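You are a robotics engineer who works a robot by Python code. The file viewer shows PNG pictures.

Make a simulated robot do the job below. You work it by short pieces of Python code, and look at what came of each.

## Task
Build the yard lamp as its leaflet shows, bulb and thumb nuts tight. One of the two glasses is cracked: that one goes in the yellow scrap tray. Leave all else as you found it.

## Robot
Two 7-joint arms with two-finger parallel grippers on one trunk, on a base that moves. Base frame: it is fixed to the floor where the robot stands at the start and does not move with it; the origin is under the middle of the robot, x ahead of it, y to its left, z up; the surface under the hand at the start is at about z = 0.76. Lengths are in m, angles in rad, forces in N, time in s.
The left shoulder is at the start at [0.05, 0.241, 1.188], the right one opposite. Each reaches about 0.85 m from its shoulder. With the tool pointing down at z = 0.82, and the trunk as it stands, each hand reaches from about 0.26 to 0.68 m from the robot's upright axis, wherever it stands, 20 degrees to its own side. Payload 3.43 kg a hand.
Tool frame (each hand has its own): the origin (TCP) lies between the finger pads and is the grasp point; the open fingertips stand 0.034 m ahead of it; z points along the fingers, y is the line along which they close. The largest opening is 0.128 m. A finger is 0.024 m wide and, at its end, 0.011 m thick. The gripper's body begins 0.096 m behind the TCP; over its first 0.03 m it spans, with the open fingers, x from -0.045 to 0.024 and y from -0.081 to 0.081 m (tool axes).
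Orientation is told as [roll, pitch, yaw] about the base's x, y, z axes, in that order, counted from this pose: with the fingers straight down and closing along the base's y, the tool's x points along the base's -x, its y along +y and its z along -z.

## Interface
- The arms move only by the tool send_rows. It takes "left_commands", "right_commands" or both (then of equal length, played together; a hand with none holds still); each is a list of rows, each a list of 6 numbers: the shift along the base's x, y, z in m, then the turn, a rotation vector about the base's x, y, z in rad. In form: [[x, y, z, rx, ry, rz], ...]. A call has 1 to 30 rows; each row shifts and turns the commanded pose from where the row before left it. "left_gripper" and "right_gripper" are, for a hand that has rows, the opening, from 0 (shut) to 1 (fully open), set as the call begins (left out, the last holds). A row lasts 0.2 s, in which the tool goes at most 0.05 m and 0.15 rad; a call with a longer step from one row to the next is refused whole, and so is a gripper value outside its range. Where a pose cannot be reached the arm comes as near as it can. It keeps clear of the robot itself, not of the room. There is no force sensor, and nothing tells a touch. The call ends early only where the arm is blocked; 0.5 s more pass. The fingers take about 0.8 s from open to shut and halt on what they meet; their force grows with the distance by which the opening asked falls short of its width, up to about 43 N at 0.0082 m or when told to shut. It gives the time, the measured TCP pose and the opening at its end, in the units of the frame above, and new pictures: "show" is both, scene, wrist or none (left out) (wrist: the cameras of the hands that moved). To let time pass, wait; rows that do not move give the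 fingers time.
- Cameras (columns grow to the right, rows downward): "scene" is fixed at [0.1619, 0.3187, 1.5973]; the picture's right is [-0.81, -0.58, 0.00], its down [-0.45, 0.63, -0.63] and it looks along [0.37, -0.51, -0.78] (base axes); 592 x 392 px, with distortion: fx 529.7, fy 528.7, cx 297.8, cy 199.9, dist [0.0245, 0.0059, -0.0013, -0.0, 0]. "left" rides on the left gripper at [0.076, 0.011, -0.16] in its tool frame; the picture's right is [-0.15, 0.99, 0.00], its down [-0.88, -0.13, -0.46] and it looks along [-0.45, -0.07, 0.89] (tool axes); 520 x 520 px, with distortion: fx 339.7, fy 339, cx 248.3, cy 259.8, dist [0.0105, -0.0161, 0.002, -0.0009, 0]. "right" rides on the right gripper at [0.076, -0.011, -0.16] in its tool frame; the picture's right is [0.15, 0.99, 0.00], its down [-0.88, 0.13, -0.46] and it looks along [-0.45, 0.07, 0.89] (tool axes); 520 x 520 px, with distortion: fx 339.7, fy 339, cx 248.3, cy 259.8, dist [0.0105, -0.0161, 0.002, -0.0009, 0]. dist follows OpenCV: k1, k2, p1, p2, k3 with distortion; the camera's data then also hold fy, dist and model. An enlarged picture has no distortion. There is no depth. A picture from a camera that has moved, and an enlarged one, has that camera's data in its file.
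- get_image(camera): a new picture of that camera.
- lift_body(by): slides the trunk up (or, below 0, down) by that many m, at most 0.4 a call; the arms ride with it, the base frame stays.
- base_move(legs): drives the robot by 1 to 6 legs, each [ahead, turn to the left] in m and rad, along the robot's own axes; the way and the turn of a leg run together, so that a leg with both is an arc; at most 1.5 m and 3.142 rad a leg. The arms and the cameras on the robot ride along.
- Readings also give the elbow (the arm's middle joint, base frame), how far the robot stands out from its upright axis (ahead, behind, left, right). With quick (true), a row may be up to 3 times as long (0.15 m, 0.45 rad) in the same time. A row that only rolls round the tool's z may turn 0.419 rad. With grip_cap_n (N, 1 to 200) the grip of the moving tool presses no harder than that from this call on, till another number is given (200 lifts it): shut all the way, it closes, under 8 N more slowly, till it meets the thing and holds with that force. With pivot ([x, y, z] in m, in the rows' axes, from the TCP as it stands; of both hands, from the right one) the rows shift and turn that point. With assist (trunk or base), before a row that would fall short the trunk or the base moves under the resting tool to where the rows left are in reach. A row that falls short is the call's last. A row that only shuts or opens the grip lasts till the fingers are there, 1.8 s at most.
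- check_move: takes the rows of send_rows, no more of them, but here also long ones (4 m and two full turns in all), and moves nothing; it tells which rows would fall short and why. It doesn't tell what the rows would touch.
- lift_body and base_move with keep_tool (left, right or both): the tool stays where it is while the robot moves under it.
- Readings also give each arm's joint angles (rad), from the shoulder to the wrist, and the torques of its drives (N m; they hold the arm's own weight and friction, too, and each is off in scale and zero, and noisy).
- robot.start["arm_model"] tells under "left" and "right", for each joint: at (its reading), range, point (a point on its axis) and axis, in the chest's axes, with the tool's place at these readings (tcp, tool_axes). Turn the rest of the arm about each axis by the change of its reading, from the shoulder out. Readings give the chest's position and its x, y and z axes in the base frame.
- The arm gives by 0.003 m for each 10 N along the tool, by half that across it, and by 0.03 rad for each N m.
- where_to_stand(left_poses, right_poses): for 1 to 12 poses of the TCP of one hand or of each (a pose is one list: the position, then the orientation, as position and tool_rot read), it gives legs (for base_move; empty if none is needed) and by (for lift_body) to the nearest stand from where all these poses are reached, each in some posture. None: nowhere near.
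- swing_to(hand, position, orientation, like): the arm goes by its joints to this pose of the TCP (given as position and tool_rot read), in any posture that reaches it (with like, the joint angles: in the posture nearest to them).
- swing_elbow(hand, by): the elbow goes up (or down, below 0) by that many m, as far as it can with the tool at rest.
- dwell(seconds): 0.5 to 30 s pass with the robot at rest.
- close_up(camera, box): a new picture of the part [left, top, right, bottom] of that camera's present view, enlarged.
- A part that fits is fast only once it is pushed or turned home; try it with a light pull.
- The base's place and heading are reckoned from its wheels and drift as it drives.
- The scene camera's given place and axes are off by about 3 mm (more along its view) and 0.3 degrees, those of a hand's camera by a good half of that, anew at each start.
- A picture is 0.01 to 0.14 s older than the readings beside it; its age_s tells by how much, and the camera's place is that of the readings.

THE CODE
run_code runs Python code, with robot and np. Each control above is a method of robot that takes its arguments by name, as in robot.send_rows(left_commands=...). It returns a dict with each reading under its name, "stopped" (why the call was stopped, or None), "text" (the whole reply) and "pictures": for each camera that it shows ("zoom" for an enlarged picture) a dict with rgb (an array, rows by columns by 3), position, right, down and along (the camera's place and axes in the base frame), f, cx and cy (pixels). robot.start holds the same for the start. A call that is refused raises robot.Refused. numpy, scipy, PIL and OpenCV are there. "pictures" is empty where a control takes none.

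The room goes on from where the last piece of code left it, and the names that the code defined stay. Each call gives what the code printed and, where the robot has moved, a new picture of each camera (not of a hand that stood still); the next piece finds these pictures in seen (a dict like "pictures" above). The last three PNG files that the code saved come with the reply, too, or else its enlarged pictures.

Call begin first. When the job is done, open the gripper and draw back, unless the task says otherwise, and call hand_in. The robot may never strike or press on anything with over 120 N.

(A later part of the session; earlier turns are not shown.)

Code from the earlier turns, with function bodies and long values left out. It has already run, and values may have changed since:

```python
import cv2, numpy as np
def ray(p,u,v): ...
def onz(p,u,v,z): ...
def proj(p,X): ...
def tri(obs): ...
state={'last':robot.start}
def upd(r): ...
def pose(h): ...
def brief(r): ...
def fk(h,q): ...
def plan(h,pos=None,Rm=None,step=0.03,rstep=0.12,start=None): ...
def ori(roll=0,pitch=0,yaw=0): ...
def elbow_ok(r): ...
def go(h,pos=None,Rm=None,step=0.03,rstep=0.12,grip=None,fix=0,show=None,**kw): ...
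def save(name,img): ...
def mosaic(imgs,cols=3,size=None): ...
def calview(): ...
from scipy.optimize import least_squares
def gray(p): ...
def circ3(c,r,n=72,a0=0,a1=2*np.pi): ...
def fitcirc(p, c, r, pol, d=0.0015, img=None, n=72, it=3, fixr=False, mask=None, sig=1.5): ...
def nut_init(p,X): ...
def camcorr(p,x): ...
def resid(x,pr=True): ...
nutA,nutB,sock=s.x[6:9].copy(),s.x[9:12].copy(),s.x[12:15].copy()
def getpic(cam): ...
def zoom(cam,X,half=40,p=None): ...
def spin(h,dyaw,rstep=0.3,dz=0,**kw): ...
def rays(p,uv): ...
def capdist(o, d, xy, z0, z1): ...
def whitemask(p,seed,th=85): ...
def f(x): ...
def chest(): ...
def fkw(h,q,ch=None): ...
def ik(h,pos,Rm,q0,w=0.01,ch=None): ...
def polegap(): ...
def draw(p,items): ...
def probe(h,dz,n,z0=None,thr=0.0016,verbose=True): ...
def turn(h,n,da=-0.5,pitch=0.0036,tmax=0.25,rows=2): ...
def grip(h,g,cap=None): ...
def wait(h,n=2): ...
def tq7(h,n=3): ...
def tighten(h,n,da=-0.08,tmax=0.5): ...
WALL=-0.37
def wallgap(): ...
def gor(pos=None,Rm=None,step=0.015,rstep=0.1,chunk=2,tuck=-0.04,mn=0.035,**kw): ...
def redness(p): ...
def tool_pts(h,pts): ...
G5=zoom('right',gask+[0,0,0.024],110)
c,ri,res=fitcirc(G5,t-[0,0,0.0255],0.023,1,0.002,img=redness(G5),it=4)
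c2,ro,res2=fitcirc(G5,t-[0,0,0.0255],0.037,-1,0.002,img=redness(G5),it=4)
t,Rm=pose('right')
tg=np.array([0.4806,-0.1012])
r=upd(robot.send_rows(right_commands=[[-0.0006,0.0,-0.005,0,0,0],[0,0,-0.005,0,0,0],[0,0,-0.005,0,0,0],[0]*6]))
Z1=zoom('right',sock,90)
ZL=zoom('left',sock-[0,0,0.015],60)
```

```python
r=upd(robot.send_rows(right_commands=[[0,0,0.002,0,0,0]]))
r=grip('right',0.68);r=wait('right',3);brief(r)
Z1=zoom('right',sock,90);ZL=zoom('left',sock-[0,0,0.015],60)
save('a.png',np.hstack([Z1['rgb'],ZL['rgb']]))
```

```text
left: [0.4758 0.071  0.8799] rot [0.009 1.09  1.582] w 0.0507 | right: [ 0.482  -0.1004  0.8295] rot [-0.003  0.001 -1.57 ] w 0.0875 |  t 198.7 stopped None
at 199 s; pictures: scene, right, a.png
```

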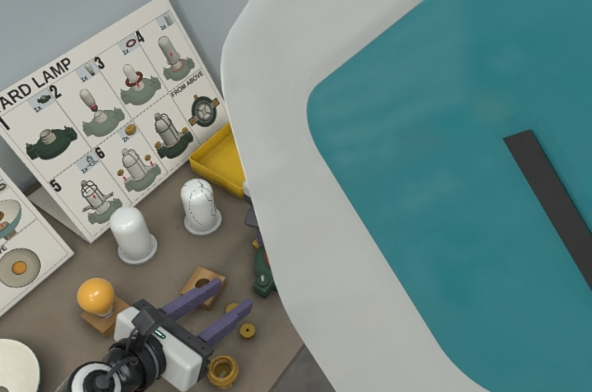

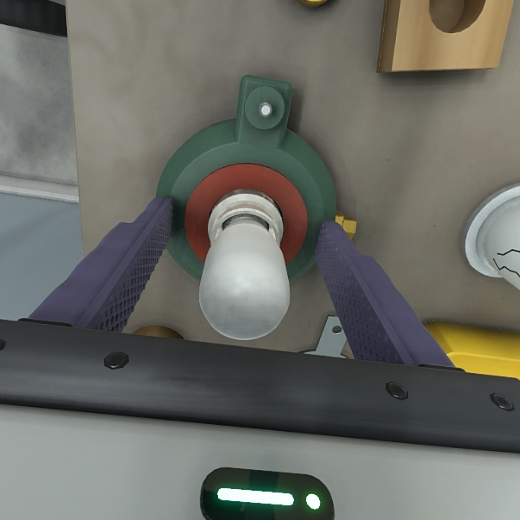

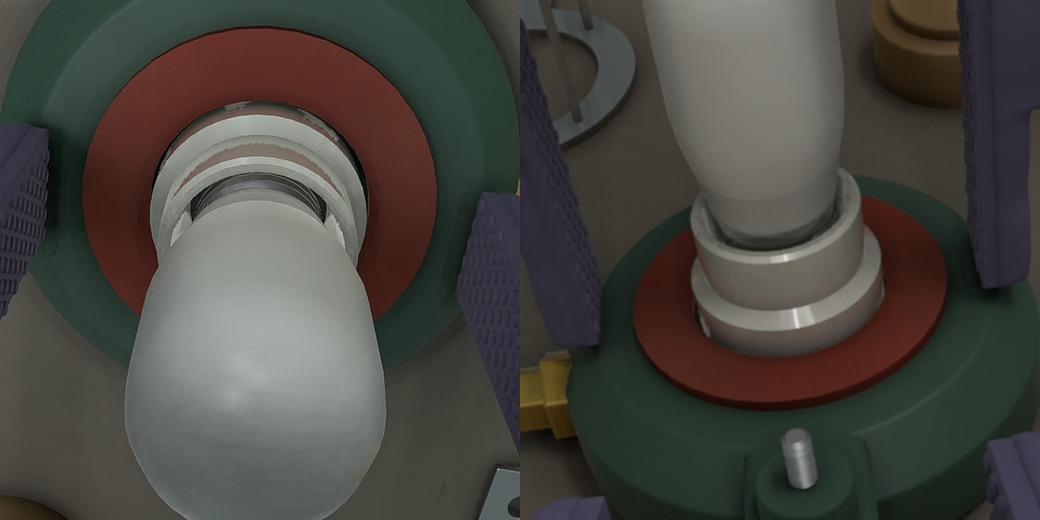

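```python
r=gor([0.481,-0.1005,0.96],step=0.02,chunk=4);brief(r)
r=go('left',[0.42,0.17,0.98],ori(0,1.0,1.57),step=0.025);brief(r);print(polegap())
r=gor([0.56,-0.02,0.97],ori(0,0,-0.8),step=0.03,rstep=0.14,chunk=4);brief(r)
glass=np.array([0.73,0.033,0.81]);crk=np.array([0.677,-0.089,0.81])
r=gor([0.62,0.03,0.96],ori(0,-0.4,0),step=0.03,rstep=0.14,chunk=4);brief(r)
W1=getpic('right');H1=zoom('right',glass,75,W1);C1=zoom('right',crk,85,W1)
save('a.png',np.hstack([H1['rgb'],C1['rgb']]))
```

```text
gap 0.058 [0.2244, -0.2381, 1.1218] [1.007, 0.876, -0.855, 1.66, 1.23, -1.848, 2.135]
left: [0.4758 0.071  0.88  ] rot [0.009 1.09  1.582] w 0.0507 | right: [ 0.4778 -0.1015  0.9597] rot [-0.001  0.    -1.57 ] w 0.0875 |  t 200.9 stopped None
left: [0.4195 0.1679 0.9798] rot [-0.012  1.007  1.561] w 0.0507 | right: [ 0.4777 -0.1027  0.9599] rot [-0.003  0.001 -1.57 ] w 0.0875 |  t 202.8 stopped None
0.17880122829808465
gap 0.143 [0.3042, -0.1596, 1.1374] [1.218, 0.534, -1.007, 1.279, 1.157, -1.826, 1.36]
left: [0.4195 0.1676 0.9795] rot [-0.011  1.007  1.561] w 0.0507 | right: [ 0.5618 -0.0193  0.9701] rot [ 0.001 -0.002 -0.797] w 0.0875 |  t 204.8 stopped None
gap 0.142 [0.3023, -0.1598, 1.1316] [1.211, 0.545, -1.157, 1.447, 0.96, -1.454, 0.759]
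left: [0.4195 0.1677 0.9794] rot [-0.011  1.007  1.561] w 0.0507 | right: [0.6195 0.0309 0.9606] rot [-0.002 -0.397  0.   ] w 0.0875 |  t 207.2 stopped None
at 207 s; pictures: scene, right, left, a.png
```

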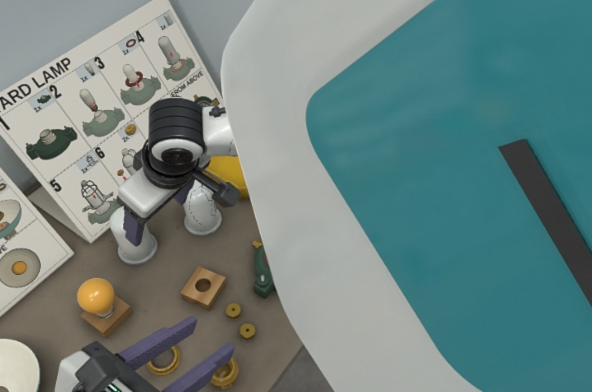

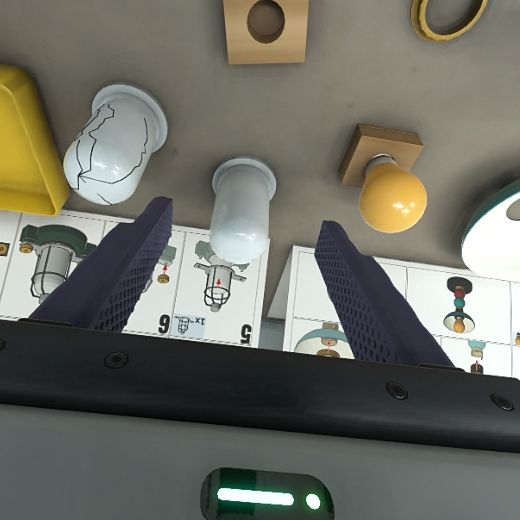

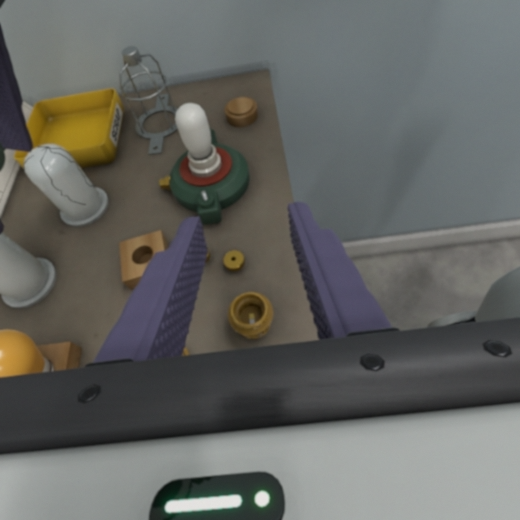

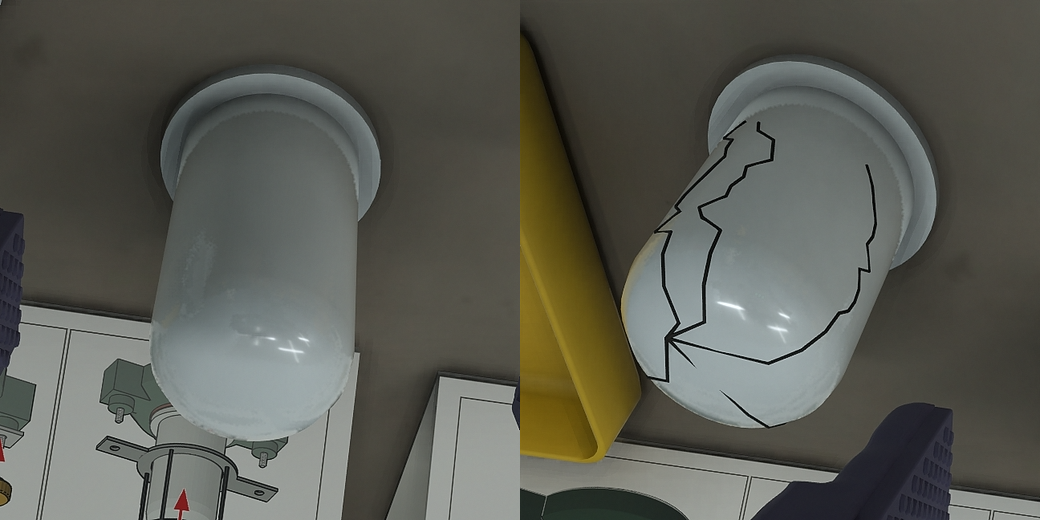

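```python
def fit_pts_circle(p,uv,z):
    P=np.array([onz(p,u,v,z) for u,v in uv])[:,:2]
    s=least_squares(lambda x:np.linalg.norm(P-x[:2],axis=1)-x[2],[*P.mean(0),0.03]);return np.r_[s.x[:2],z],s.x[2],np.abs(s.fun).max()
c,rr,e=fit_pts_circle(H1,[(161,160),(168,196),(176,117),(215,84),(270,73),(325,86),(366,125),(380,168),(372,203)],0.764);print(c,rr,e)
glass,gR,res=fitcirc(H1,c,rr,-1,0.0012,it=3);print(glass,gR,res)
c,rr,e=fit_pts_circle(C1,[(708-520,135),(722-520,92),(785-520,62),(860-520,78),(915-520,135),(935-520,200),(918-520,250)],0.764);print(c,rr,e)
crk,cR,res=fitcirc(C1,c,rr,-1,0.0012,it=3);print(crk,cR,res)
side=np.array([[175,200],[165,260],[156,320],[358,220],[356,280],[355,340]])
o,d=rays(H1,side);print(capdist(o,d,glass[:2],0.76,0.9))
dome=np.array([[152,355],[165,395],[200,428],[255,441],[300,432],[335,402],[352,365]])
for zc in (0.84,0.845,0.85):
    o,d=rays(H1,dome);print(zc,capdist(o,d,glass[:2],0.76,zc)[0])
```

```text
[0.7309 0.0322 0.764 ] 0.03634485078358239 0.0006975380126174255
[0.7306 0.032  0.764 ] 0.03634998877967403 5.9901583339135034e-05
[ 0.6741 -0.0888  0.764 ] 0.036265802120737496 0.0008608004779282752
[ 0.6743 -0.089   0.764 ] 0.036382732683819585 4.3524983653321636e-05
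(array([0.0286, 0.0282, 0.0275, 0.0296, 0.0296, 0.0298]), array([0.7884, 0.8167, 0.8415, 0.7884, 0.8167, 0.8415]))
0.84 [0.0292 0.0305 0.031  0.0311 0.0317 0.0312 0.0303]
0.845 [0.028  0.028  0.0275 0.0272 0.0284 0.0291 0.0296]
0.85 [0.0272 0.0257 0.024  0.0234 0.0254 0.0273 0.0292]
at 207 s; pictures: none, as the robot has not moved
```

```python
TG=0.62;RG=ori(0,-TG,0);zg=RG[:,2]
gp=np.array([0.7306,0.0326,0.826])
rows=plan('right',gp-0.09*zg,RG)+plan('right',gp,RG,start=(gp-0.09*zg,RG))
print(robot.check_move(right_commands=rows)['text'])
r=gor(gp-0.09*zg,RG,step=0.02,chunk=6,right_gripper=0.7);brief(r)
r=gor(gp,RG,step=0.012,chunk=10);brief(r);print(r['chest position'])
W2=getpic('right');H2=zoom('right',glass+[0,0,0.04],120,W2)
t,Rm=pose('right')
c,rr,res=fitcirc(H2,glass,gR,-1,0.002,it=3);print(c,rr,res,'rel',c-t)
save('a.png',draw(H2,[(circ3(c,rr),(255,0,0))]))
```

```text
every row is in reach
gap 0.16 [0.2966, -0.1409, 1.0976] [1.091, 0.482, -1.197, 1.283, 0.71, -1.101, 0.78]
left: [0.4195 0.1677 0.9796] rot [-0.011  1.007  1.561] w 0.0507 | right: [0.6794 0.0321 0.898 ] rot [ 0.005 -0.621 -0.001] w 0.0897 |  t 208.8 stopped None
gap 0.235 [0.3222, -0.0696, 1.0874] [1.089, 0.237, -1.22, 0.735, 0.764, -0.819, 0.578]
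left: [0.4196 0.1677 0.9795] rot [-0.011  1.007  1.561] w 0.0507 | right: [0.7321 0.0333 0.8253] rot [ 0.005 -0.621 -0.001] w 0.0897 |  t 210.8 stopped None
[0.0097, 0.2387, 1.2217]
[0.7302 0.0323 0.764 ] 0.03651641665217245 0.0002447400988634975 rel [-0.0019 -0.001  -0.0613]
at 211 s; pictures: scene, right, a.png
```

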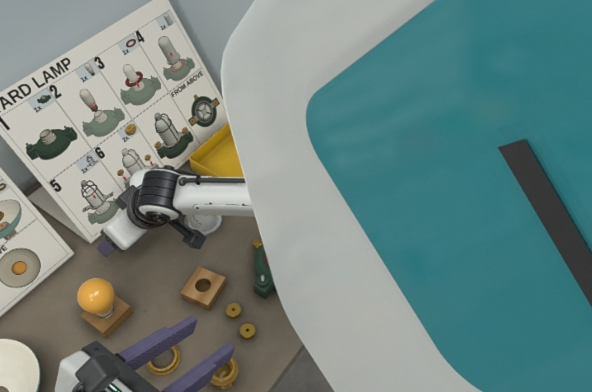

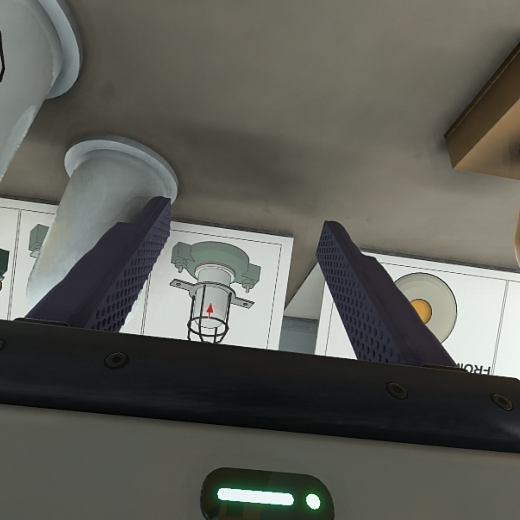

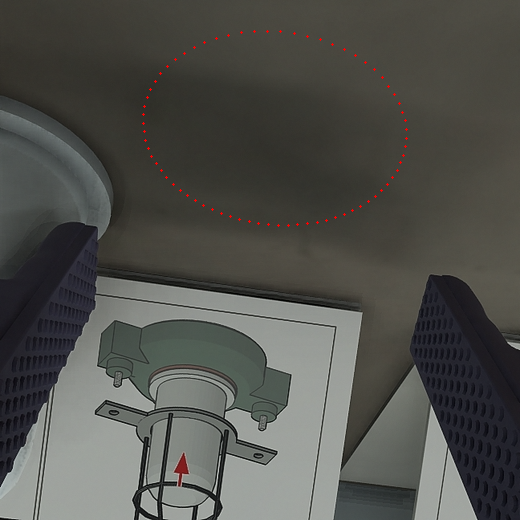

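```python
W3=getpic('right');L3=getpic('left');S3=getpic('scene')
print(onz(W3,122,168,0.764))
H3=zoom('right',onz(W3,110,215,0.764),115,W3)
a=robot.close_up(camera='left',box=[0,100,200,300])['pictures']['zoom']
b=robot.close_up(camera='scene',box=[80,150,260,280])['pictures']['zoom']
save('a.png',np.hstack([H3['rgb'],a['rgb']]));save('b.png',b['rgb']);save('c.png',np.hstack([W3['rgb'],L3['rgb']]))
print(state['last']['text'])
```

```text
[ 0.7555 -0.0505  0.764 ]
clock: 210.8
left_position: [0.4196, 0.1677, 0.9795]
left_tool_rot: [-0.011, 1.007, 1.561]
left_width: 0.0507
left_joint angles: [1.36, 0.682, -1.7, 1.915, -1.292, 0.443, -0.628]
left_joint torques: [11.76, 0.01, 7.09, 1.49, 0.51, -0.76, -0.15]
left_elbow: [0.3248, 0.6474, 1.1682]
right_position: [0.7321, 0.0333, 0.8253]
right_tool_rot: [0.005, -0.621, -0.001]
right_width: 0.0897
right_joint angles: [1.089, 0.237, -1.22, 0.735, 0.764, -0.819, 0.578]
right_joint torques: [17.56, 0.94, 4.0, 3.83, -0.3, 0.62, 0.03]
right_elbow: [0.3222, -0.0696, 1.0874]
right joints allow a turn about the tool's z of: [3.142, -3.665]
trunk travel left (down, up): [-0.394, 0.007]
robot x, y, heading: [0.0078, 0.2394, -0.04]
stands out: [0.762, 0.28, 0.483, 0.366]
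chest position: [0.0097, 0.2387, 1.2217]
chest axes: [[0.9991, -0.0429, 0.0], [0.0429, 0.9991, -0.0001], [0.0001, 0.0001, 1.0]]
at 211 s; pictures: a.png, b.png, c.png
```

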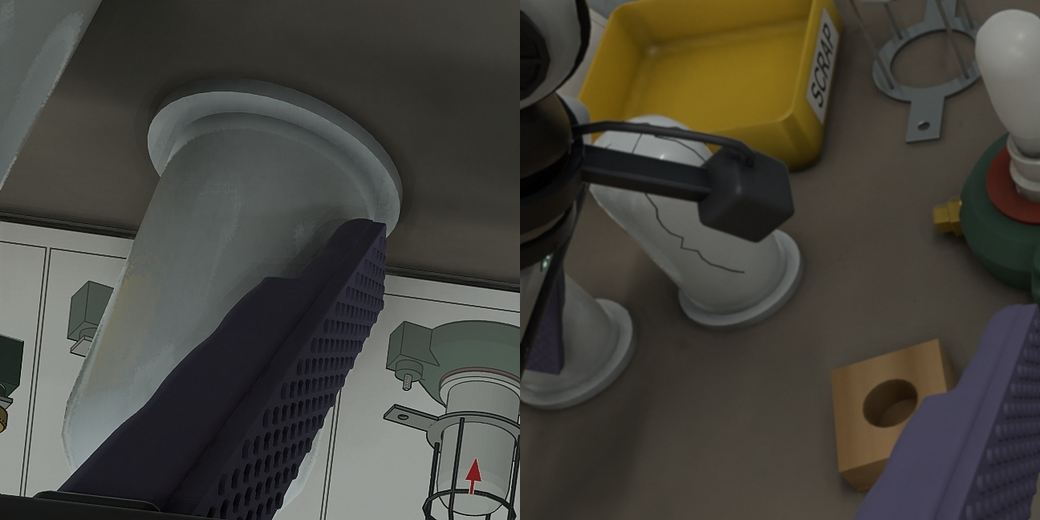

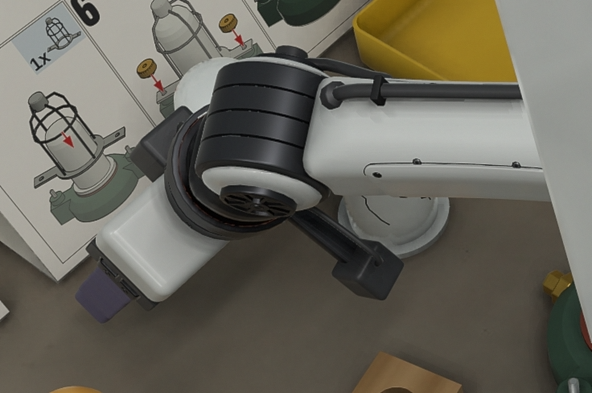

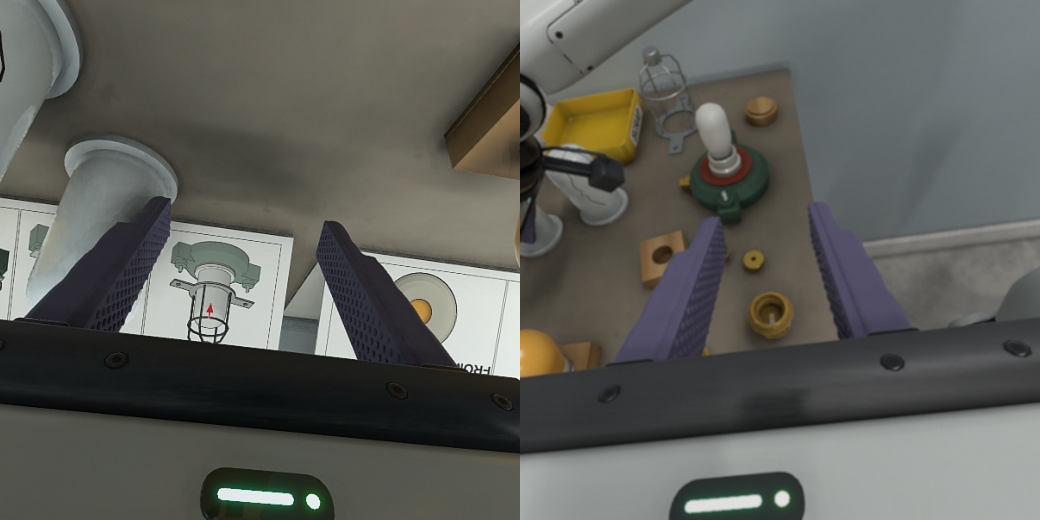

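```python
r=upd(robot.send_rows(right_commands=[[0,0.006,0,0,0,0]]))
r=gor(gp-0.10*zg+[0,0.01,0],RG,step=0.012,chunk=10);brief(r)
r=gor([0.65,-0.02,0.96],ori(0,-0.5,0),step=0.02,chunk=10);brief(r)
glass=np.array([0.7555,-0.0505,0.764])
W4=getpic('right');H4=zoom('right',glass+[0,0,0.05],85,W4)
save('a.png',H4['rgb'])
b=robot.close_up(camera='scene',box=[80,130,260,280])['pictures']['zoom'];save('b.png',b['rgb'])
```

```text
gap 0.158 [0.2948, -0.1432, 1.1001] [1.094, 0.49, -1.206, 1.337, 0.702, -1.133, 0.819]
left: [0.4195 0.1676 0.9794] rot [-0.011  1.007  1.561] w 0.0507 | right: [0.6705 0.0398 0.9068] rot [ 0.005 -0.621 -0.003] w 0.0897 |  t 213.8 stopped None
gap 0.122 [0.2885, -0.1796, 1.1296] [1.18, 0.618, -1.131, 1.398, 0.911, -1.311, 0.66]
left: [0.4194 0.1677 0.9794] rot [-0.011  1.007  1.561] w 0.0507 | right: [ 0.6522 -0.0172  0.9594] rot [-0.012 -0.501  0.007] w 0.0897 |  t 215.2 stopped None
at 215 s; pictures: scene, right, a.png, b.png
```

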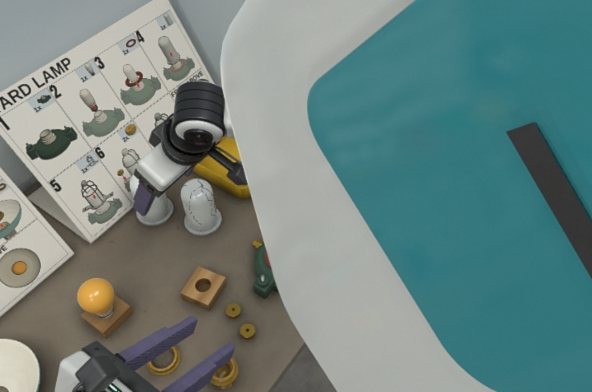

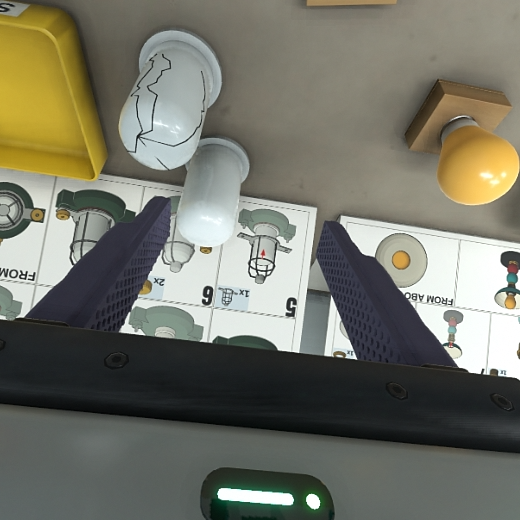

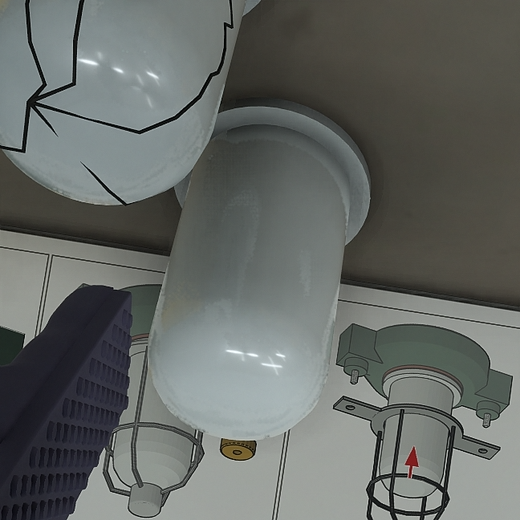

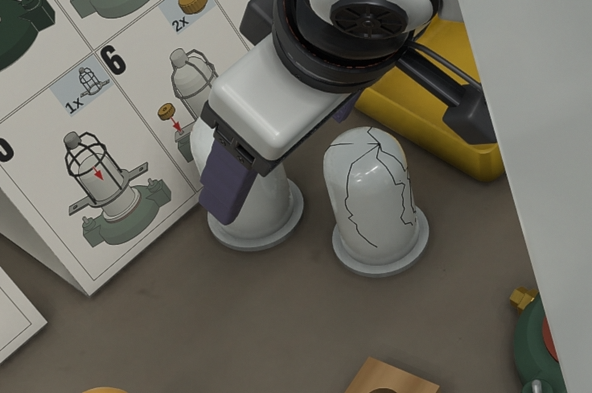

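```python
r=go('left',[0.40,0.20,1.03],ori(0,1.0,1.57),step=0.025);brief(r)
r=gor([0.54,-0.06,0.98],ori(0,0,0),step=0.03,chunk=4);brief(r)
Wb=getpic('right')
print(r['right_joint angles'])
r=upd(robot.base_move(legs=[[0,0.24],[0.10,0]]));print(r['text'])
```

```text
left: [0.3981 0.2005 1.0293] rot [-0.001  1.001  1.57 ] w 0.0507 | right: [ 0.6524 -0.0171  0.9591] rot [-0.011 -0.501  0.004] w 0.0897 |  t 216.4 stopped None
gap 0.101 [0.2818, -0.2023, 1.1578] [1.274, 0.703, -1.105, 1.391, 1.299, -1.785, 0.565]
left: [0.3981 0.2005 1.0292] rot [-0.001  1.001  1.57 ] w 0.0507 | right: [ 0.5393 -0.0605  0.982 ] rot [ 0.005 -0.002 -0.004] w 0.0897 |  t 218.6 stopped None
[1.274, 0.703, -1.105, 1.391, 1.299, -1.785, 0.565]
clock: 221.0
left_position: [0.4908, 0.311, 1.0286]
left_tool_rot: [0.006, 1.0, 1.809]
left_width: 0.0507
left_joint angles: [1.452, 0.824, -1.66, 2.072, -1.258, 0.52, -0.557]
left_joint torques: [11.91, -0.09, 6.5, 1.17, 0.33, -0.91, -0.06]
left_elbow: [0.2861, 0.7545, 1.1935]
right_position: [0.6894, 0.0884, 0.981]
right_tool_rot: [0.004, 0.0, 0.231]
right_width: 0.0897
right_joint angles: [1.274, 0.702, -1.105, 1.389, 1.299, -1.787, 0.564]
right_joint torques: [15.45, 1.97, 6.15, 2.37, 0.1, 0.05, -0.01]
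right_elbow: [0.4686, -0.1065, 1.1558]
trunk travel left (down, up): [-0.393, 0.008]
robot x, y, heading: [0.1033, 0.2587, 0.192]
stands out: [0.59, 0.28, 0.516, 0.5]
chest position: [0.1047, 0.2562, 1.222]
chest axes: [[0.982, 0.189, 0.0004], [-0.189, 0.982, 0.0], [-0.0004, -0.0001, 1.0]]
at 221 s; pictures: scene, right, left
```

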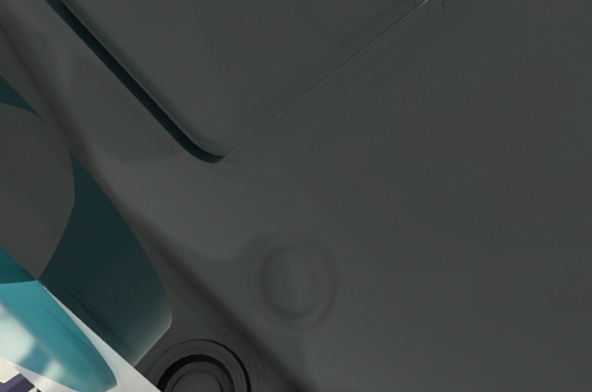

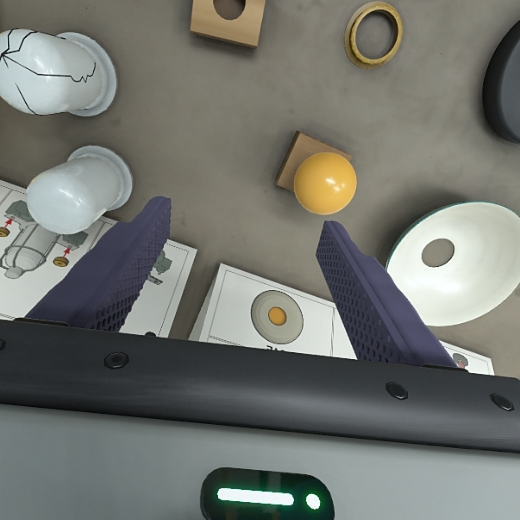

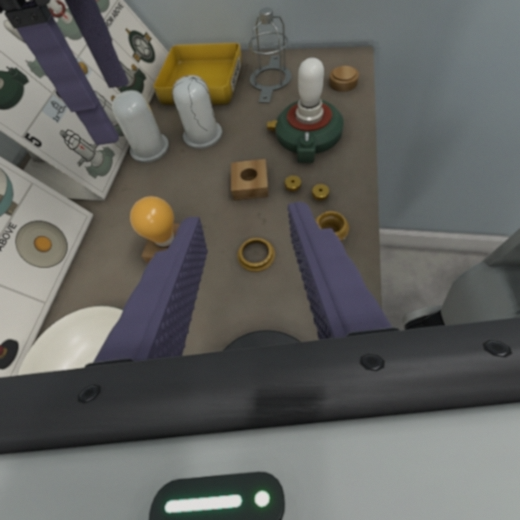

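```python
r=gor([0.675,-0.13,0.98],ori(0,0,0),step=0.03,chunk=4);brief(r)
W5=getpic('right');C2=zoom('right',crk+[0,0,0.04],85,W5);T2=zoom('right',[0.72,-0.25,0.78],120,W5)
save('a.png',np.hstack([C2['rgb'],T2['rgb']]))
```

```text
gap 0.09 [0.3883, -0.2107, 1.1755] [1.164, 1.124, -1.002, 1.339, 1.361, -1.723, 0.34]
left: [0.4928 0.3106 1.0276] rot [0.008 1.    1.809] w 0.0507 | right: [ 0.6747 -0.13    0.98  ] rot [0.003 0.003 0.003] w 0.0897 |  t 223.5 stopped None
at 223 s; pictures: scene, right, a.png
```

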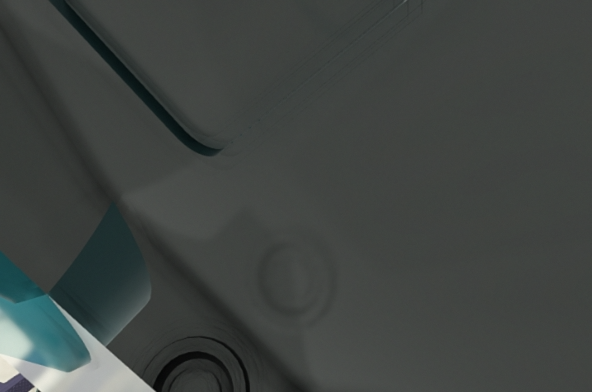

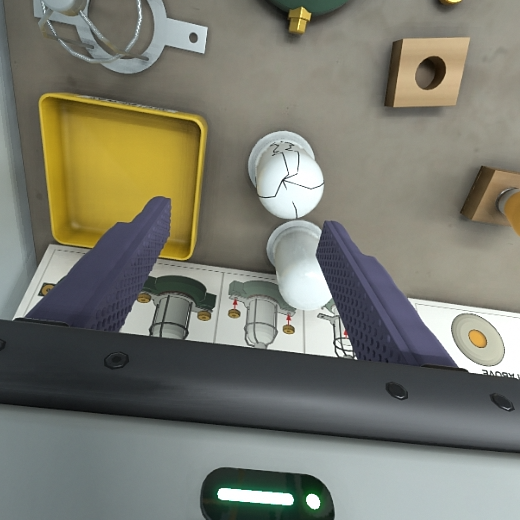

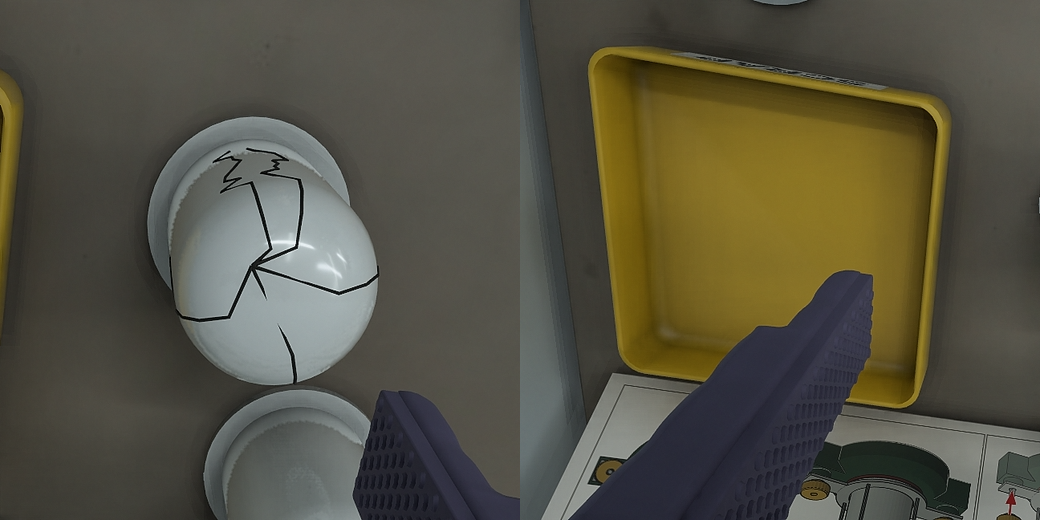

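```python
c,rr,e=fit_pts_circle(C2,[(148,225),(160,168),(200,130),(255,117),(310,135),(343,175),(158,270)],0.764);print(c,rr,e)
crk,cR,res=fitcirc(C2,c,rr,-1,0.001,it=3);print(crk,cR,res)
c,rr,e=fit_pts_circle(C2,[(203,480),(213,440),(245,404),(300,390),(350,405),(212,515)],0.764);print('good',c,rr,e)
glass=c
print('tray rim',[onz(T2,u-520,v,0.798) for u,v in ((588,44),(954,95),(922,410),(620,372))])
print('tray floor',[onz(T2,u-520,v,0.763) for u,v in ((640,68),(930,112),(915,378),(662,340))])
r=gor([crk[0],crk[1],0.93],ori(0,0,0.1),step=0.02,chunk=6);brief(r)
C3=zoom('right',crk+[0,0,0.05],100)
c,rr,res=fitcirc(C3,crk,cR,-1,0.002,it=3);print(c,rr,res)
save('a.png',draw(C3,[(circ3(crk,cR),(255,0,0))]))
```

```text
[ 0.6702 -0.091   0.764 ] 0.03621615648393217 0.00066996626974683
[ 0.6705 -0.0908  0.764 ] 0.03627888518074185 4.088513172911812e-05
good [ 0.7652 -0.0539  0.764 ] 0.03638056236652547 0.000486151469489611
tray rim [array([ 0.6315, -0.3241,  0.798 ]), array([ 0.6282, -0.1709,  0.798 ]), array([ 0.7829, -0.1727,  0.798 ]), array([ 0.784 , -0.3271,  0.798 ])]
tray floor [array([ 0.6415, -0.3204,  0.763 ]), array([ 0.6403, -0.1848,  0.763 ]), array([ 0.7818, -0.1816,  0.763 ]), array([ 0.7795, -0.3214,  0.763 ])]
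gap 0.096 [0.3895, -0.2056, 1.1563] [1.068, 1.08, -1.03, 1.412, 1.326, -1.616, 0.353]
left: [0.4929 0.3105 1.028 ] rot [0.006 0.999 1.809] w 0.0507 | right: [ 0.672  -0.0911  0.9315] rot [-0.004 -0.005  0.1  ] w 0.0897 |  t 224.7 stopped None
[ 0.6705 -0.0911  0.764 ] 0.03642401758132417 5.878138007172143e-05
at 225 s; pictures: scene, right, a.png
```

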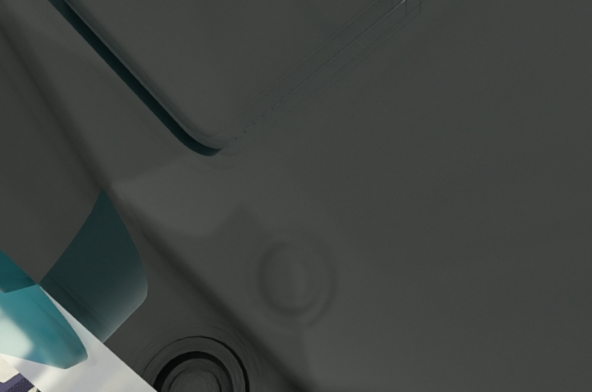

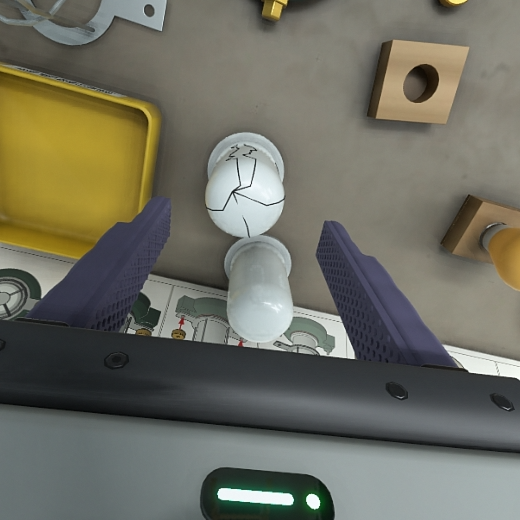

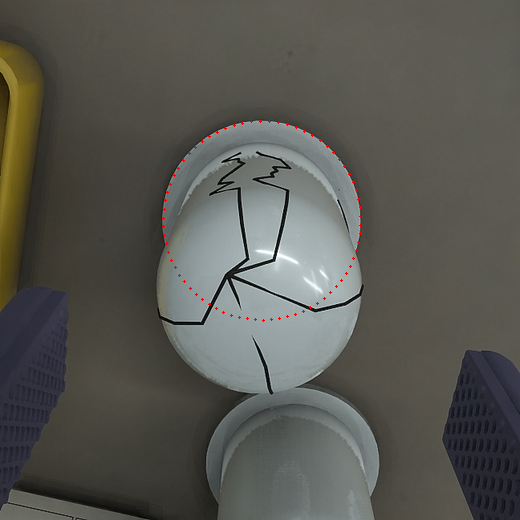

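```python
r=gor([crk[0],crk[1],0.84],ori(0,0,0.1),step=0.012,chunk=10);brief(r)
C3=zoom('right',crk+[0,0,0.05],120)
c,rr,res=fitcirc(C3,crk,cR,-1,0.002,it=3);print(c,rr,res)
if np.linalg.norm(c-crk)<0.003 and res<0.00015:
    r=grip('right',0,12);brief(r)
    r=upd(robot.send_rows(right_commands=[[0,0,0.008,0,0,0]]*2+[[0,0,0.016,0,0,0]]*4));brief(r)
save('a.png',draw(C3,[(circ3(crk,cR),(255,0,0))]))
```

```text
gap 0.104 [0.3933, -0.1955, 1.1289] [0.949, 1.028, -1.112, 1.309, 1.3, -1.412, 0.323]
left: [0.4929 0.3105 1.0281] rot [0.006 0.999 1.809] w 0.0507 | right: [ 0.6684 -0.0905  0.8376] rot [0.003 0.004 0.098] w 0.0897 |  t 226.7 stopped None
[ 0.67   -0.0914  0.764 ] 0.036578098283911925 4.361483515518544e-05
left: [0.493  0.3106 1.0279] rot [0.008 1.    1.809] w 0.0507 | right: [ 0.6684 -0.0904  0.8376] rot [0.001 0.004 0.098] w 0.0579 |  t 229.5 stopped None
left: [0.4931 0.3105 1.0277] rot [0.01  1.    1.809] w 0.0507 | right: [ 0.6692 -0.0898  0.919 ] rot [0.003 0.004 0.098] w 0.0578 |  t 231.2 stopped None
at 231 s; pictures: scene, right, a.png
```

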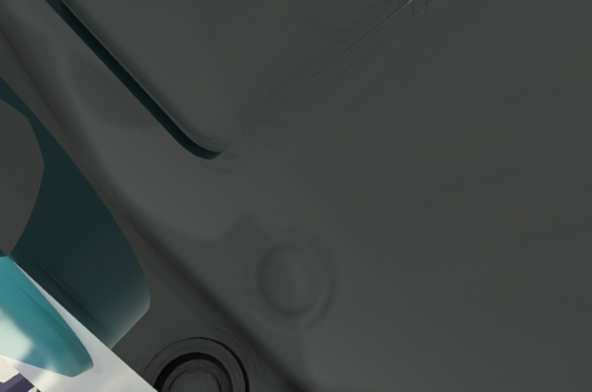

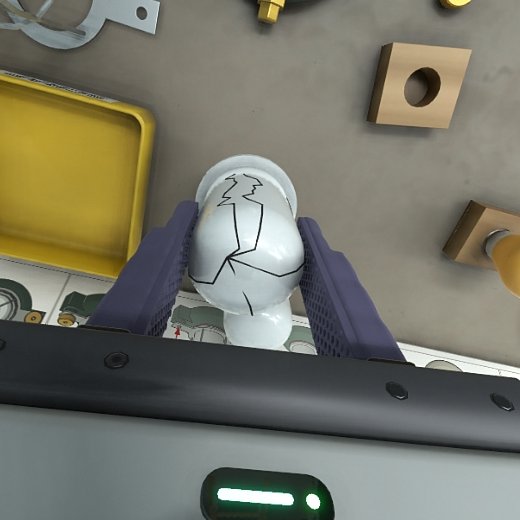

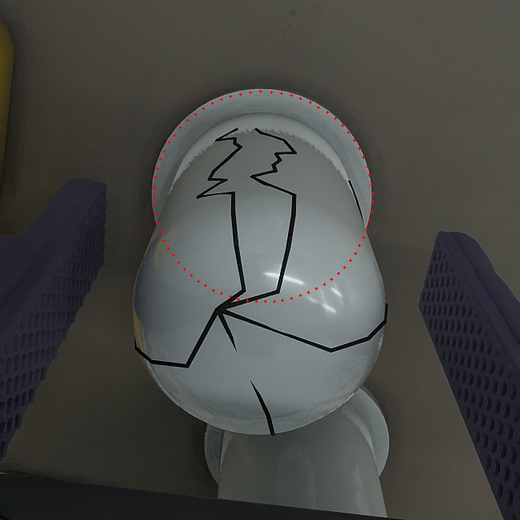

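```python
rows=plan('right',[0.70,-0.242,0.92],ori(0,0,0))+[[0,0,-0.04,0,0,0]]*2
print(robot.check_move(right_commands=rows)['text'])
r=gor([0.70,-0.242,0.92],ori(0,0,0),step=0.02,chunk=4);brief(r)
r=gor([0.70,-0.242,0.852],ori(0,0,0),step=0.012,chunk=6);brief(r)
```

```text
every row is in reach
gap -0.004 [0.4032, -0.1967, 1.1608] [1.134, 1.054, -1.0, 0.843, 1.288, -1.567, -0.084]
left: [0.493  0.3105 1.0279] rot [0.008 1.    1.809] w 0.0507 | right: [ 0.6982 -0.2415  0.9198] rot [-0.005 -0.001  0.003] w 0.0578 |  t 233.8 stopped None
tuck -> -0.003
TOO NEAR WALL
left: [0.4931 0.3105 1.0276] rot [0.01  1.    1.809] w 0.0507 | right: [ 0.6983 -0.2411  0.9195] rot [-0.005 -0.001  0.003] w 0.0578 |  t 234.9 stopped None
at 235 s; pictures: scene, right
```

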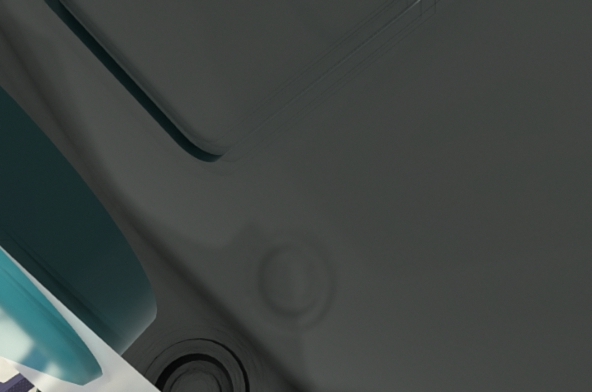

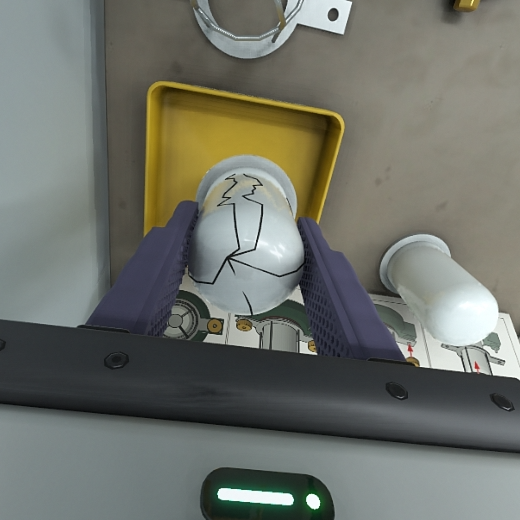

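```python
p=getpic('right');print('table edge',onz(p,105,50,0.76),onz(p,108,250,0.76))
def wallgap(): return state['last']['right_elbow'][1]-0.067-WALL
print(wallgap())
r=gor([0.70,-0.242,0.852],ori(0,0,0),step=0.012,chunk=6);brief(r)
zc=probe('right',-0.002,9,thr=0.002)
```

```text
table edge [ 0.6152 -0.3695  0.76  ] [ 0.7966 -0.3728  0.76  ]
0.12
gap 0.134 [0.4101, -0.1693, 1.1094] [0.894, 0.887, -0.534, 0.714, 0.949, -1.548, -0.187]
left: [0.4931 0.3105 1.0278] rot [0.008 1.    1.809] w 0.0507 | right: [ 0.7007 -0.2414  0.8536] rot [-0.004 -0.001 -0.006] w 0.0578 |  t 236.6 stopped None
0.8516 [ 0.7013 -0.243   0.8508] err -0.8 [-0.004, 0.0, -0.008] 0.0578 [13.98, 8.11, 3.82, 4.57] 
0.8496 [ 0.7008 -0.2422  0.8489] err -0.7 [0.002, 0.006, -0.009] 0.0578 [13.17, 7.98, 3.59, 4.51] 
0.8476 [ 0.6998 -0.2414  0.8459] err -1.7 [0.002, 0.006, -0.009] 0.0578 [14.05, 7.98, 3.49, 4.24] 
0.8456 [ 0.701  -0.2438  0.8448] err -0.8 [0.002, 0.006, -0.009] 0.0578 [13.28, 8.8, 3.58, 4.79] 
0.8436 [ 0.7017 -0.2427  0.8432] err -0.4 [0.002, 0.006, -0.009] 0.0578 [13.52, 7.74, 3.44, 4.38] 
0.8416 [ 0.7016 -0.2426  0.8432] err 1.6 [0.0, 0.004, -0.009] 0.0578 [11.56, 6.41, 2.96, 3.36] 
0.8396 [ 0.7016 -0.2426  0.8431] err 3.5 [0.0, 0.004, -0.009] 0.0578 [10.77, 5.53, 2.36, 2.91]
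at 240 s; pictures: scene, right
```

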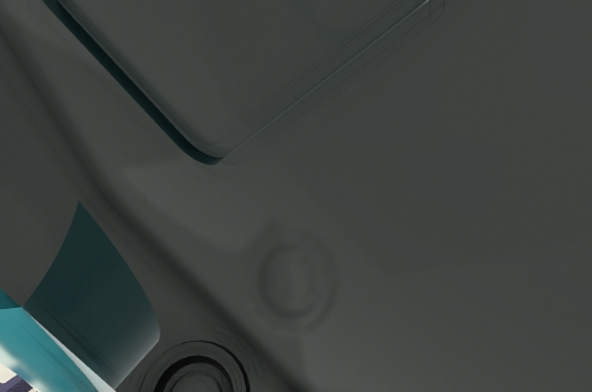

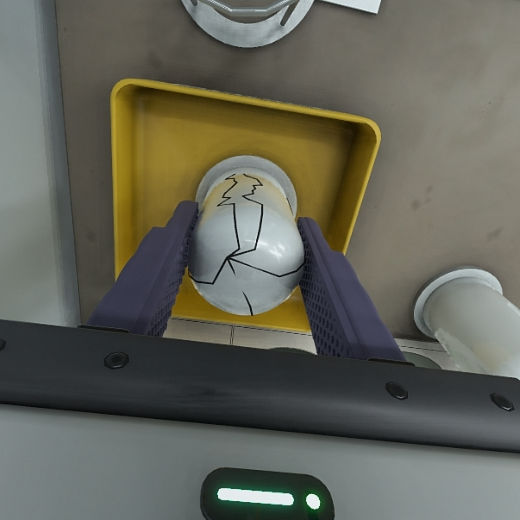

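```python
r=upd(robot.send_rows(right_commands=[[0,0,0.003,0,0,0]]))
r=grip('right',0.68);brief(r)
r=gor([0.70,-0.24,0.95],ori(0,0,0),step=0.015,chunk=8);brief(r)
T3=zoom('right',[0.70,-0.24,0.8],120)
r=gor([0.745,-0.054,0.95],ori(0,0,0),step=0.025,chunk=8);brief(r)
H5=zoom('right',glass+[0,0,0.05],100)
c,rr,res=fitcirc(H5,glass,0.0363,-1,0.003,it=4);print(c,rr,res);glass=c
save('a.png',np.hstack([T3['rgb'],draw(H5,[(circ3(c,rr),(255,0,0))])]))
print(robot.check_move(right_commands=plan('right',[c[0],c[1],0.93],ori(0,0,0))+[[0,0,-0.03,0,0,0]]*3)['text'])
```

```text
left: [0.4915 0.311  1.0289] rot [0.008 1.    1.808] w 0.0507 | right: [ 0.7005 -0.2437  0.8415] rot [ 0.     0.004 -0.009] w 0.0864 |  t 241.6 stopped None
gap 0.12 [0.4052, -0.1832, 1.137] [0.997, 0.963, -0.501, 0.874, 0.951, -1.772, -0.14]
left: [0.4915 0.3109 1.0289] rot [0.008 1.    1.808] w 0.0507 | right: [ 0.6996 -0.2391  0.9494] rot [ 0.005 -0.006  0.001] w 0.0864 |  t 243.7 stopped None
gap 0.202 [0.4601, -0.1013, 1.1145] [1.07, 0.649, -0.572, 0.991, 0.843, -1.855, 0.22]
left: [0.4915 0.3109 1.0284] rot [0.008 1.    1.808] w 0.0507 | right: [ 0.7463 -0.053   0.9493] rot [-0.004  0.004  0.   ] w 0.0864 |  t 245.8 stopped None
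[ 0.7626 -0.0549  0.764 ] 0.036404354877039274 4.059808458728442e-05
every row is in reach
at 246 s; pictures: scene, right, a.png
```

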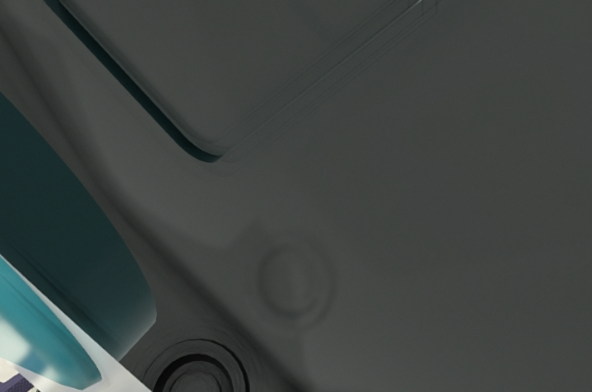

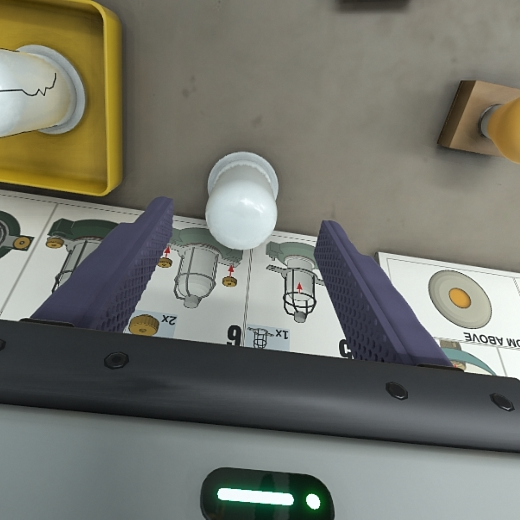

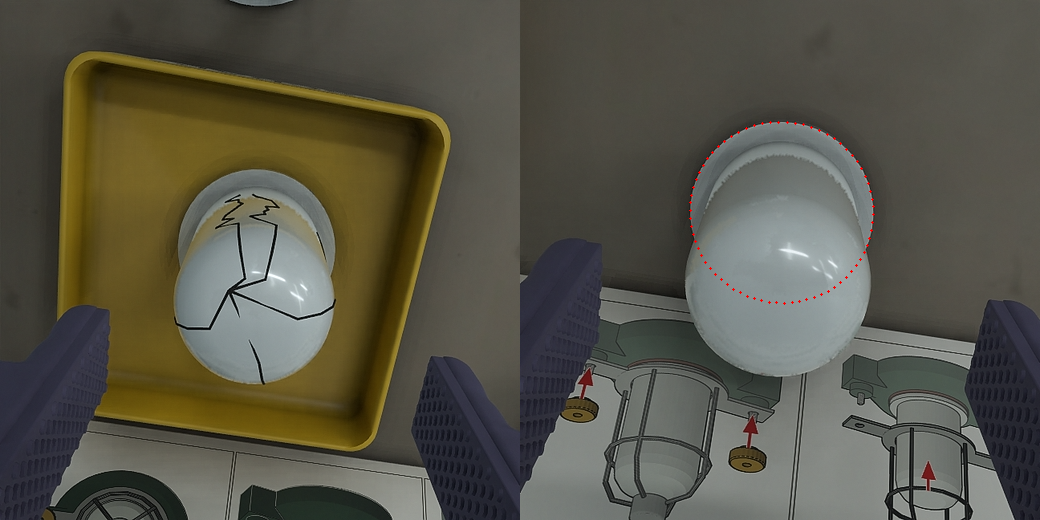

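```python
ok=True
for zz in (0.92,0.88,0.838):
    r=gor([glass[0]+0.0005,glass[1],zz],ori(0,0,0),step=0.012,chunk=8);brief(r)
    H5=zoom('right',glass+[0,0,0.05],120)
    c,rr,res=fitcirc(H5,glass,0.0364,-1,0.003,it=4);print(c,rr,res)
    if not(np.linalg.norm(c-glass)<0.003 and res<0.00012): ok=False;break
if ok:
    r=grip('right',0,20);brief(r);gp_glass=pose('right')
    H6=zoom('right',glass+[0,0,0.05],120)
    r=upd(robot.send_rows(right_commands=[[0,0,0.008,0,0,0]]*2+[[-0.008,0,0.02,0,0,0]]*6));brief(r)
    save('a.png',np.hstack([H5['rgb'],H6['rgb']]))
else: save('a.png',H5['rgb'])
```

```text
gap 0.215 [0.4696, -0.0879, 1.1199] [1.101, 0.593, -0.599, 0.819, 0.808, -1.752, 0.147]
left: [0.4915 0.311  1.0284] rot [0.008 1.    1.808] w 0.0507 | right: [ 0.764  -0.0559  0.9221] rot [-0.001  0.003  0.002] w 0.0864 |  t 246.9 stopped None
[ 0.7642 -0.0546  0.764 ] 0.03648062883768439 4.3322142999062396e-05
gap 0.219 [0.4597, -0.0842, 1.1022] [1.035, 0.579, -0.593, 0.791, 0.801, -1.662, 0.136]
left: [0.4915 0.3109 1.0284] rot [0.006 0.998 1.808] w 0.0507 | right: [ 0.7614 -0.054   0.8803] rot [ 0.004 -0.003  0.001] w 0.0864 |  t 248.1 stopped None
[ 0.7647 -0.0552  0.764 ] 0.03657436074592707 4.6694275015142506e-05
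gap 0.232 [0.4653, -0.0713, 1.0898] [1.016, 0.531, -0.6, 0.665, 0.78, -1.55, 0.091]
left: [0.4915 0.311  1.0284] rot [0.006 0.998 1.808] w 0.0507 | right: [ 0.764  -0.0551  0.8363] rot [ 0.004 -0.003  0.001] w 0.0864 |  t 249.3 stopped None
[ 0.7639 -0.0542  0.764 ] 0.03658649057256674 4.4266872535853735e-05
left: [0.4915 0.3109 1.0283] rot [0.006 0.998 1.808] w 0.0507 | right: [ 0.7632 -0.0554  0.8362] rot [-0.003 -0.006  0.003] w 0.0577 |  t 251.2 stopped None
left: [0.4913 0.3109 1.0283] rot [0.006 0.998 1.808] w 0.0507 | right: [ 0.7156 -0.0546  0.9728] rot [-0.006 -0.008  0.002] w 0.0575 |  t 253.2 stopped None
at 253 s; pictures: scene, right, a.png
```

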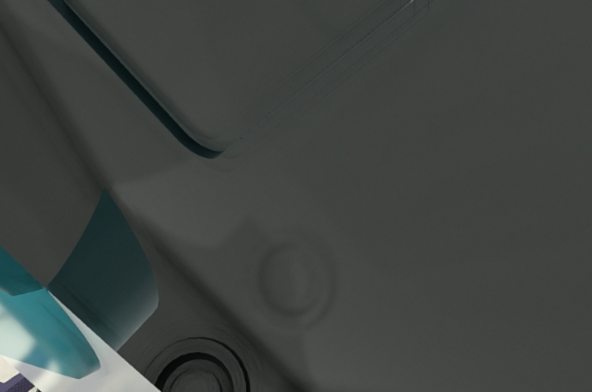

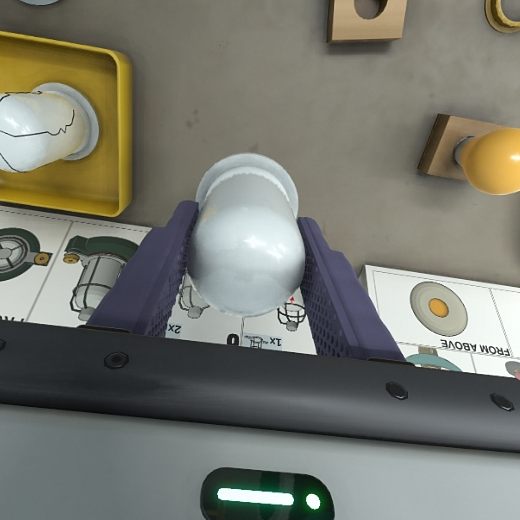

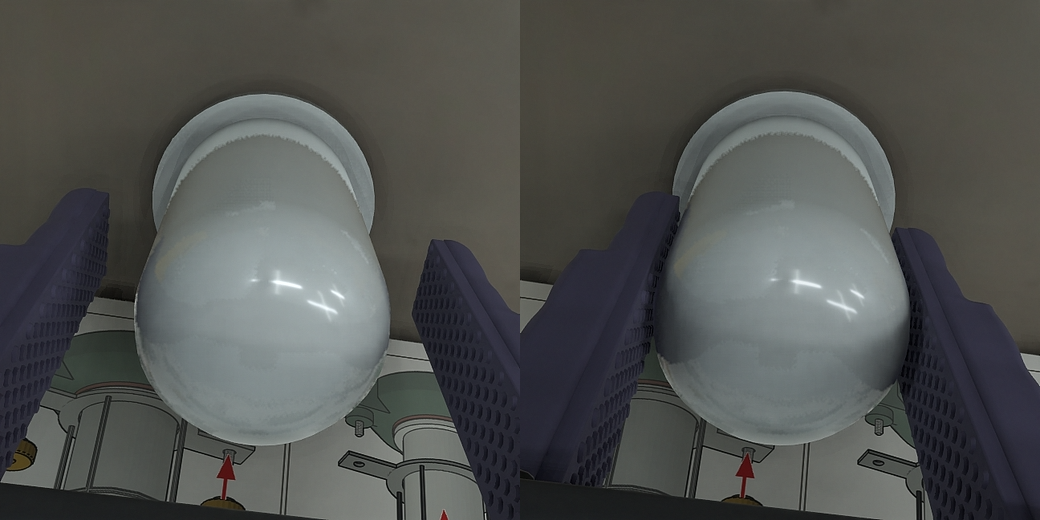

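```python
r=gor([0.67,0.07,1.01],ori(0,0,0.1),step=0.025,chunk=8);brief(r)
r=upd(robot.base_move(legs=[[-0.07,0],[0,-0.23]]));print(r['text'])
```

```text
gap 0.178 [0.4597, -0.1253, 1.1596] [1.269, 0.77, -1.026, 1.497, 1.325, -1.878, 0.723]
left: [0.4916 0.3109 1.0285] rot [0.006 0.998 1.808] w 0.0507 | right: [0.6705 0.0698 1.01  ] rot [0.003 0.003 0.097] w 0.0575 |  t 254.8 stopped None
clock: 256.9
left_position: [0.4252, 0.2092, 1.0289]
left_tool_rot: [0.006, 0.999, 1.587]
left_width: 0.0507
left_joint angles: [1.457, 0.822, -1.66, 2.073, -1.258, 0.522, -0.553]
left_joint torques: [11.11, 0.25, 6.56, 1.0, 0.36, -0.89, -0.05]
left_elbow: [0.3231, 0.6893, 1.1941]
right_position: [0.5457, -0.0639, 1.0096]
right_tool_rot: [0.001, 0.005, -0.126]
right_width: 0.0575
right_joint angles: [1.267, 0.77, -1.025, 1.496, 1.323, -1.878, 0.721]
right_joint torques: [15.64, 1.59, 6.89, 2.24, 0.09, 0.11, 0.01]
right_elbow: [0.2967, -0.2091, 1.1592]
trunk travel left (down, up): [-0.392, 0.01]
robot x, y, heading: [0.0329, 0.2419, -0.035]
stands out: [0.569, 0.28, 0.515, 0.518]
chest position: [0.0347, 0.2436, 1.2208]
chest axes: [[0.9995, -0.0326, -0.0001], [0.0326, 0.9995, 0.0003], [0.0001, -0.0003, 1.0]]
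at 257 s; pictures: scene, right, left
```

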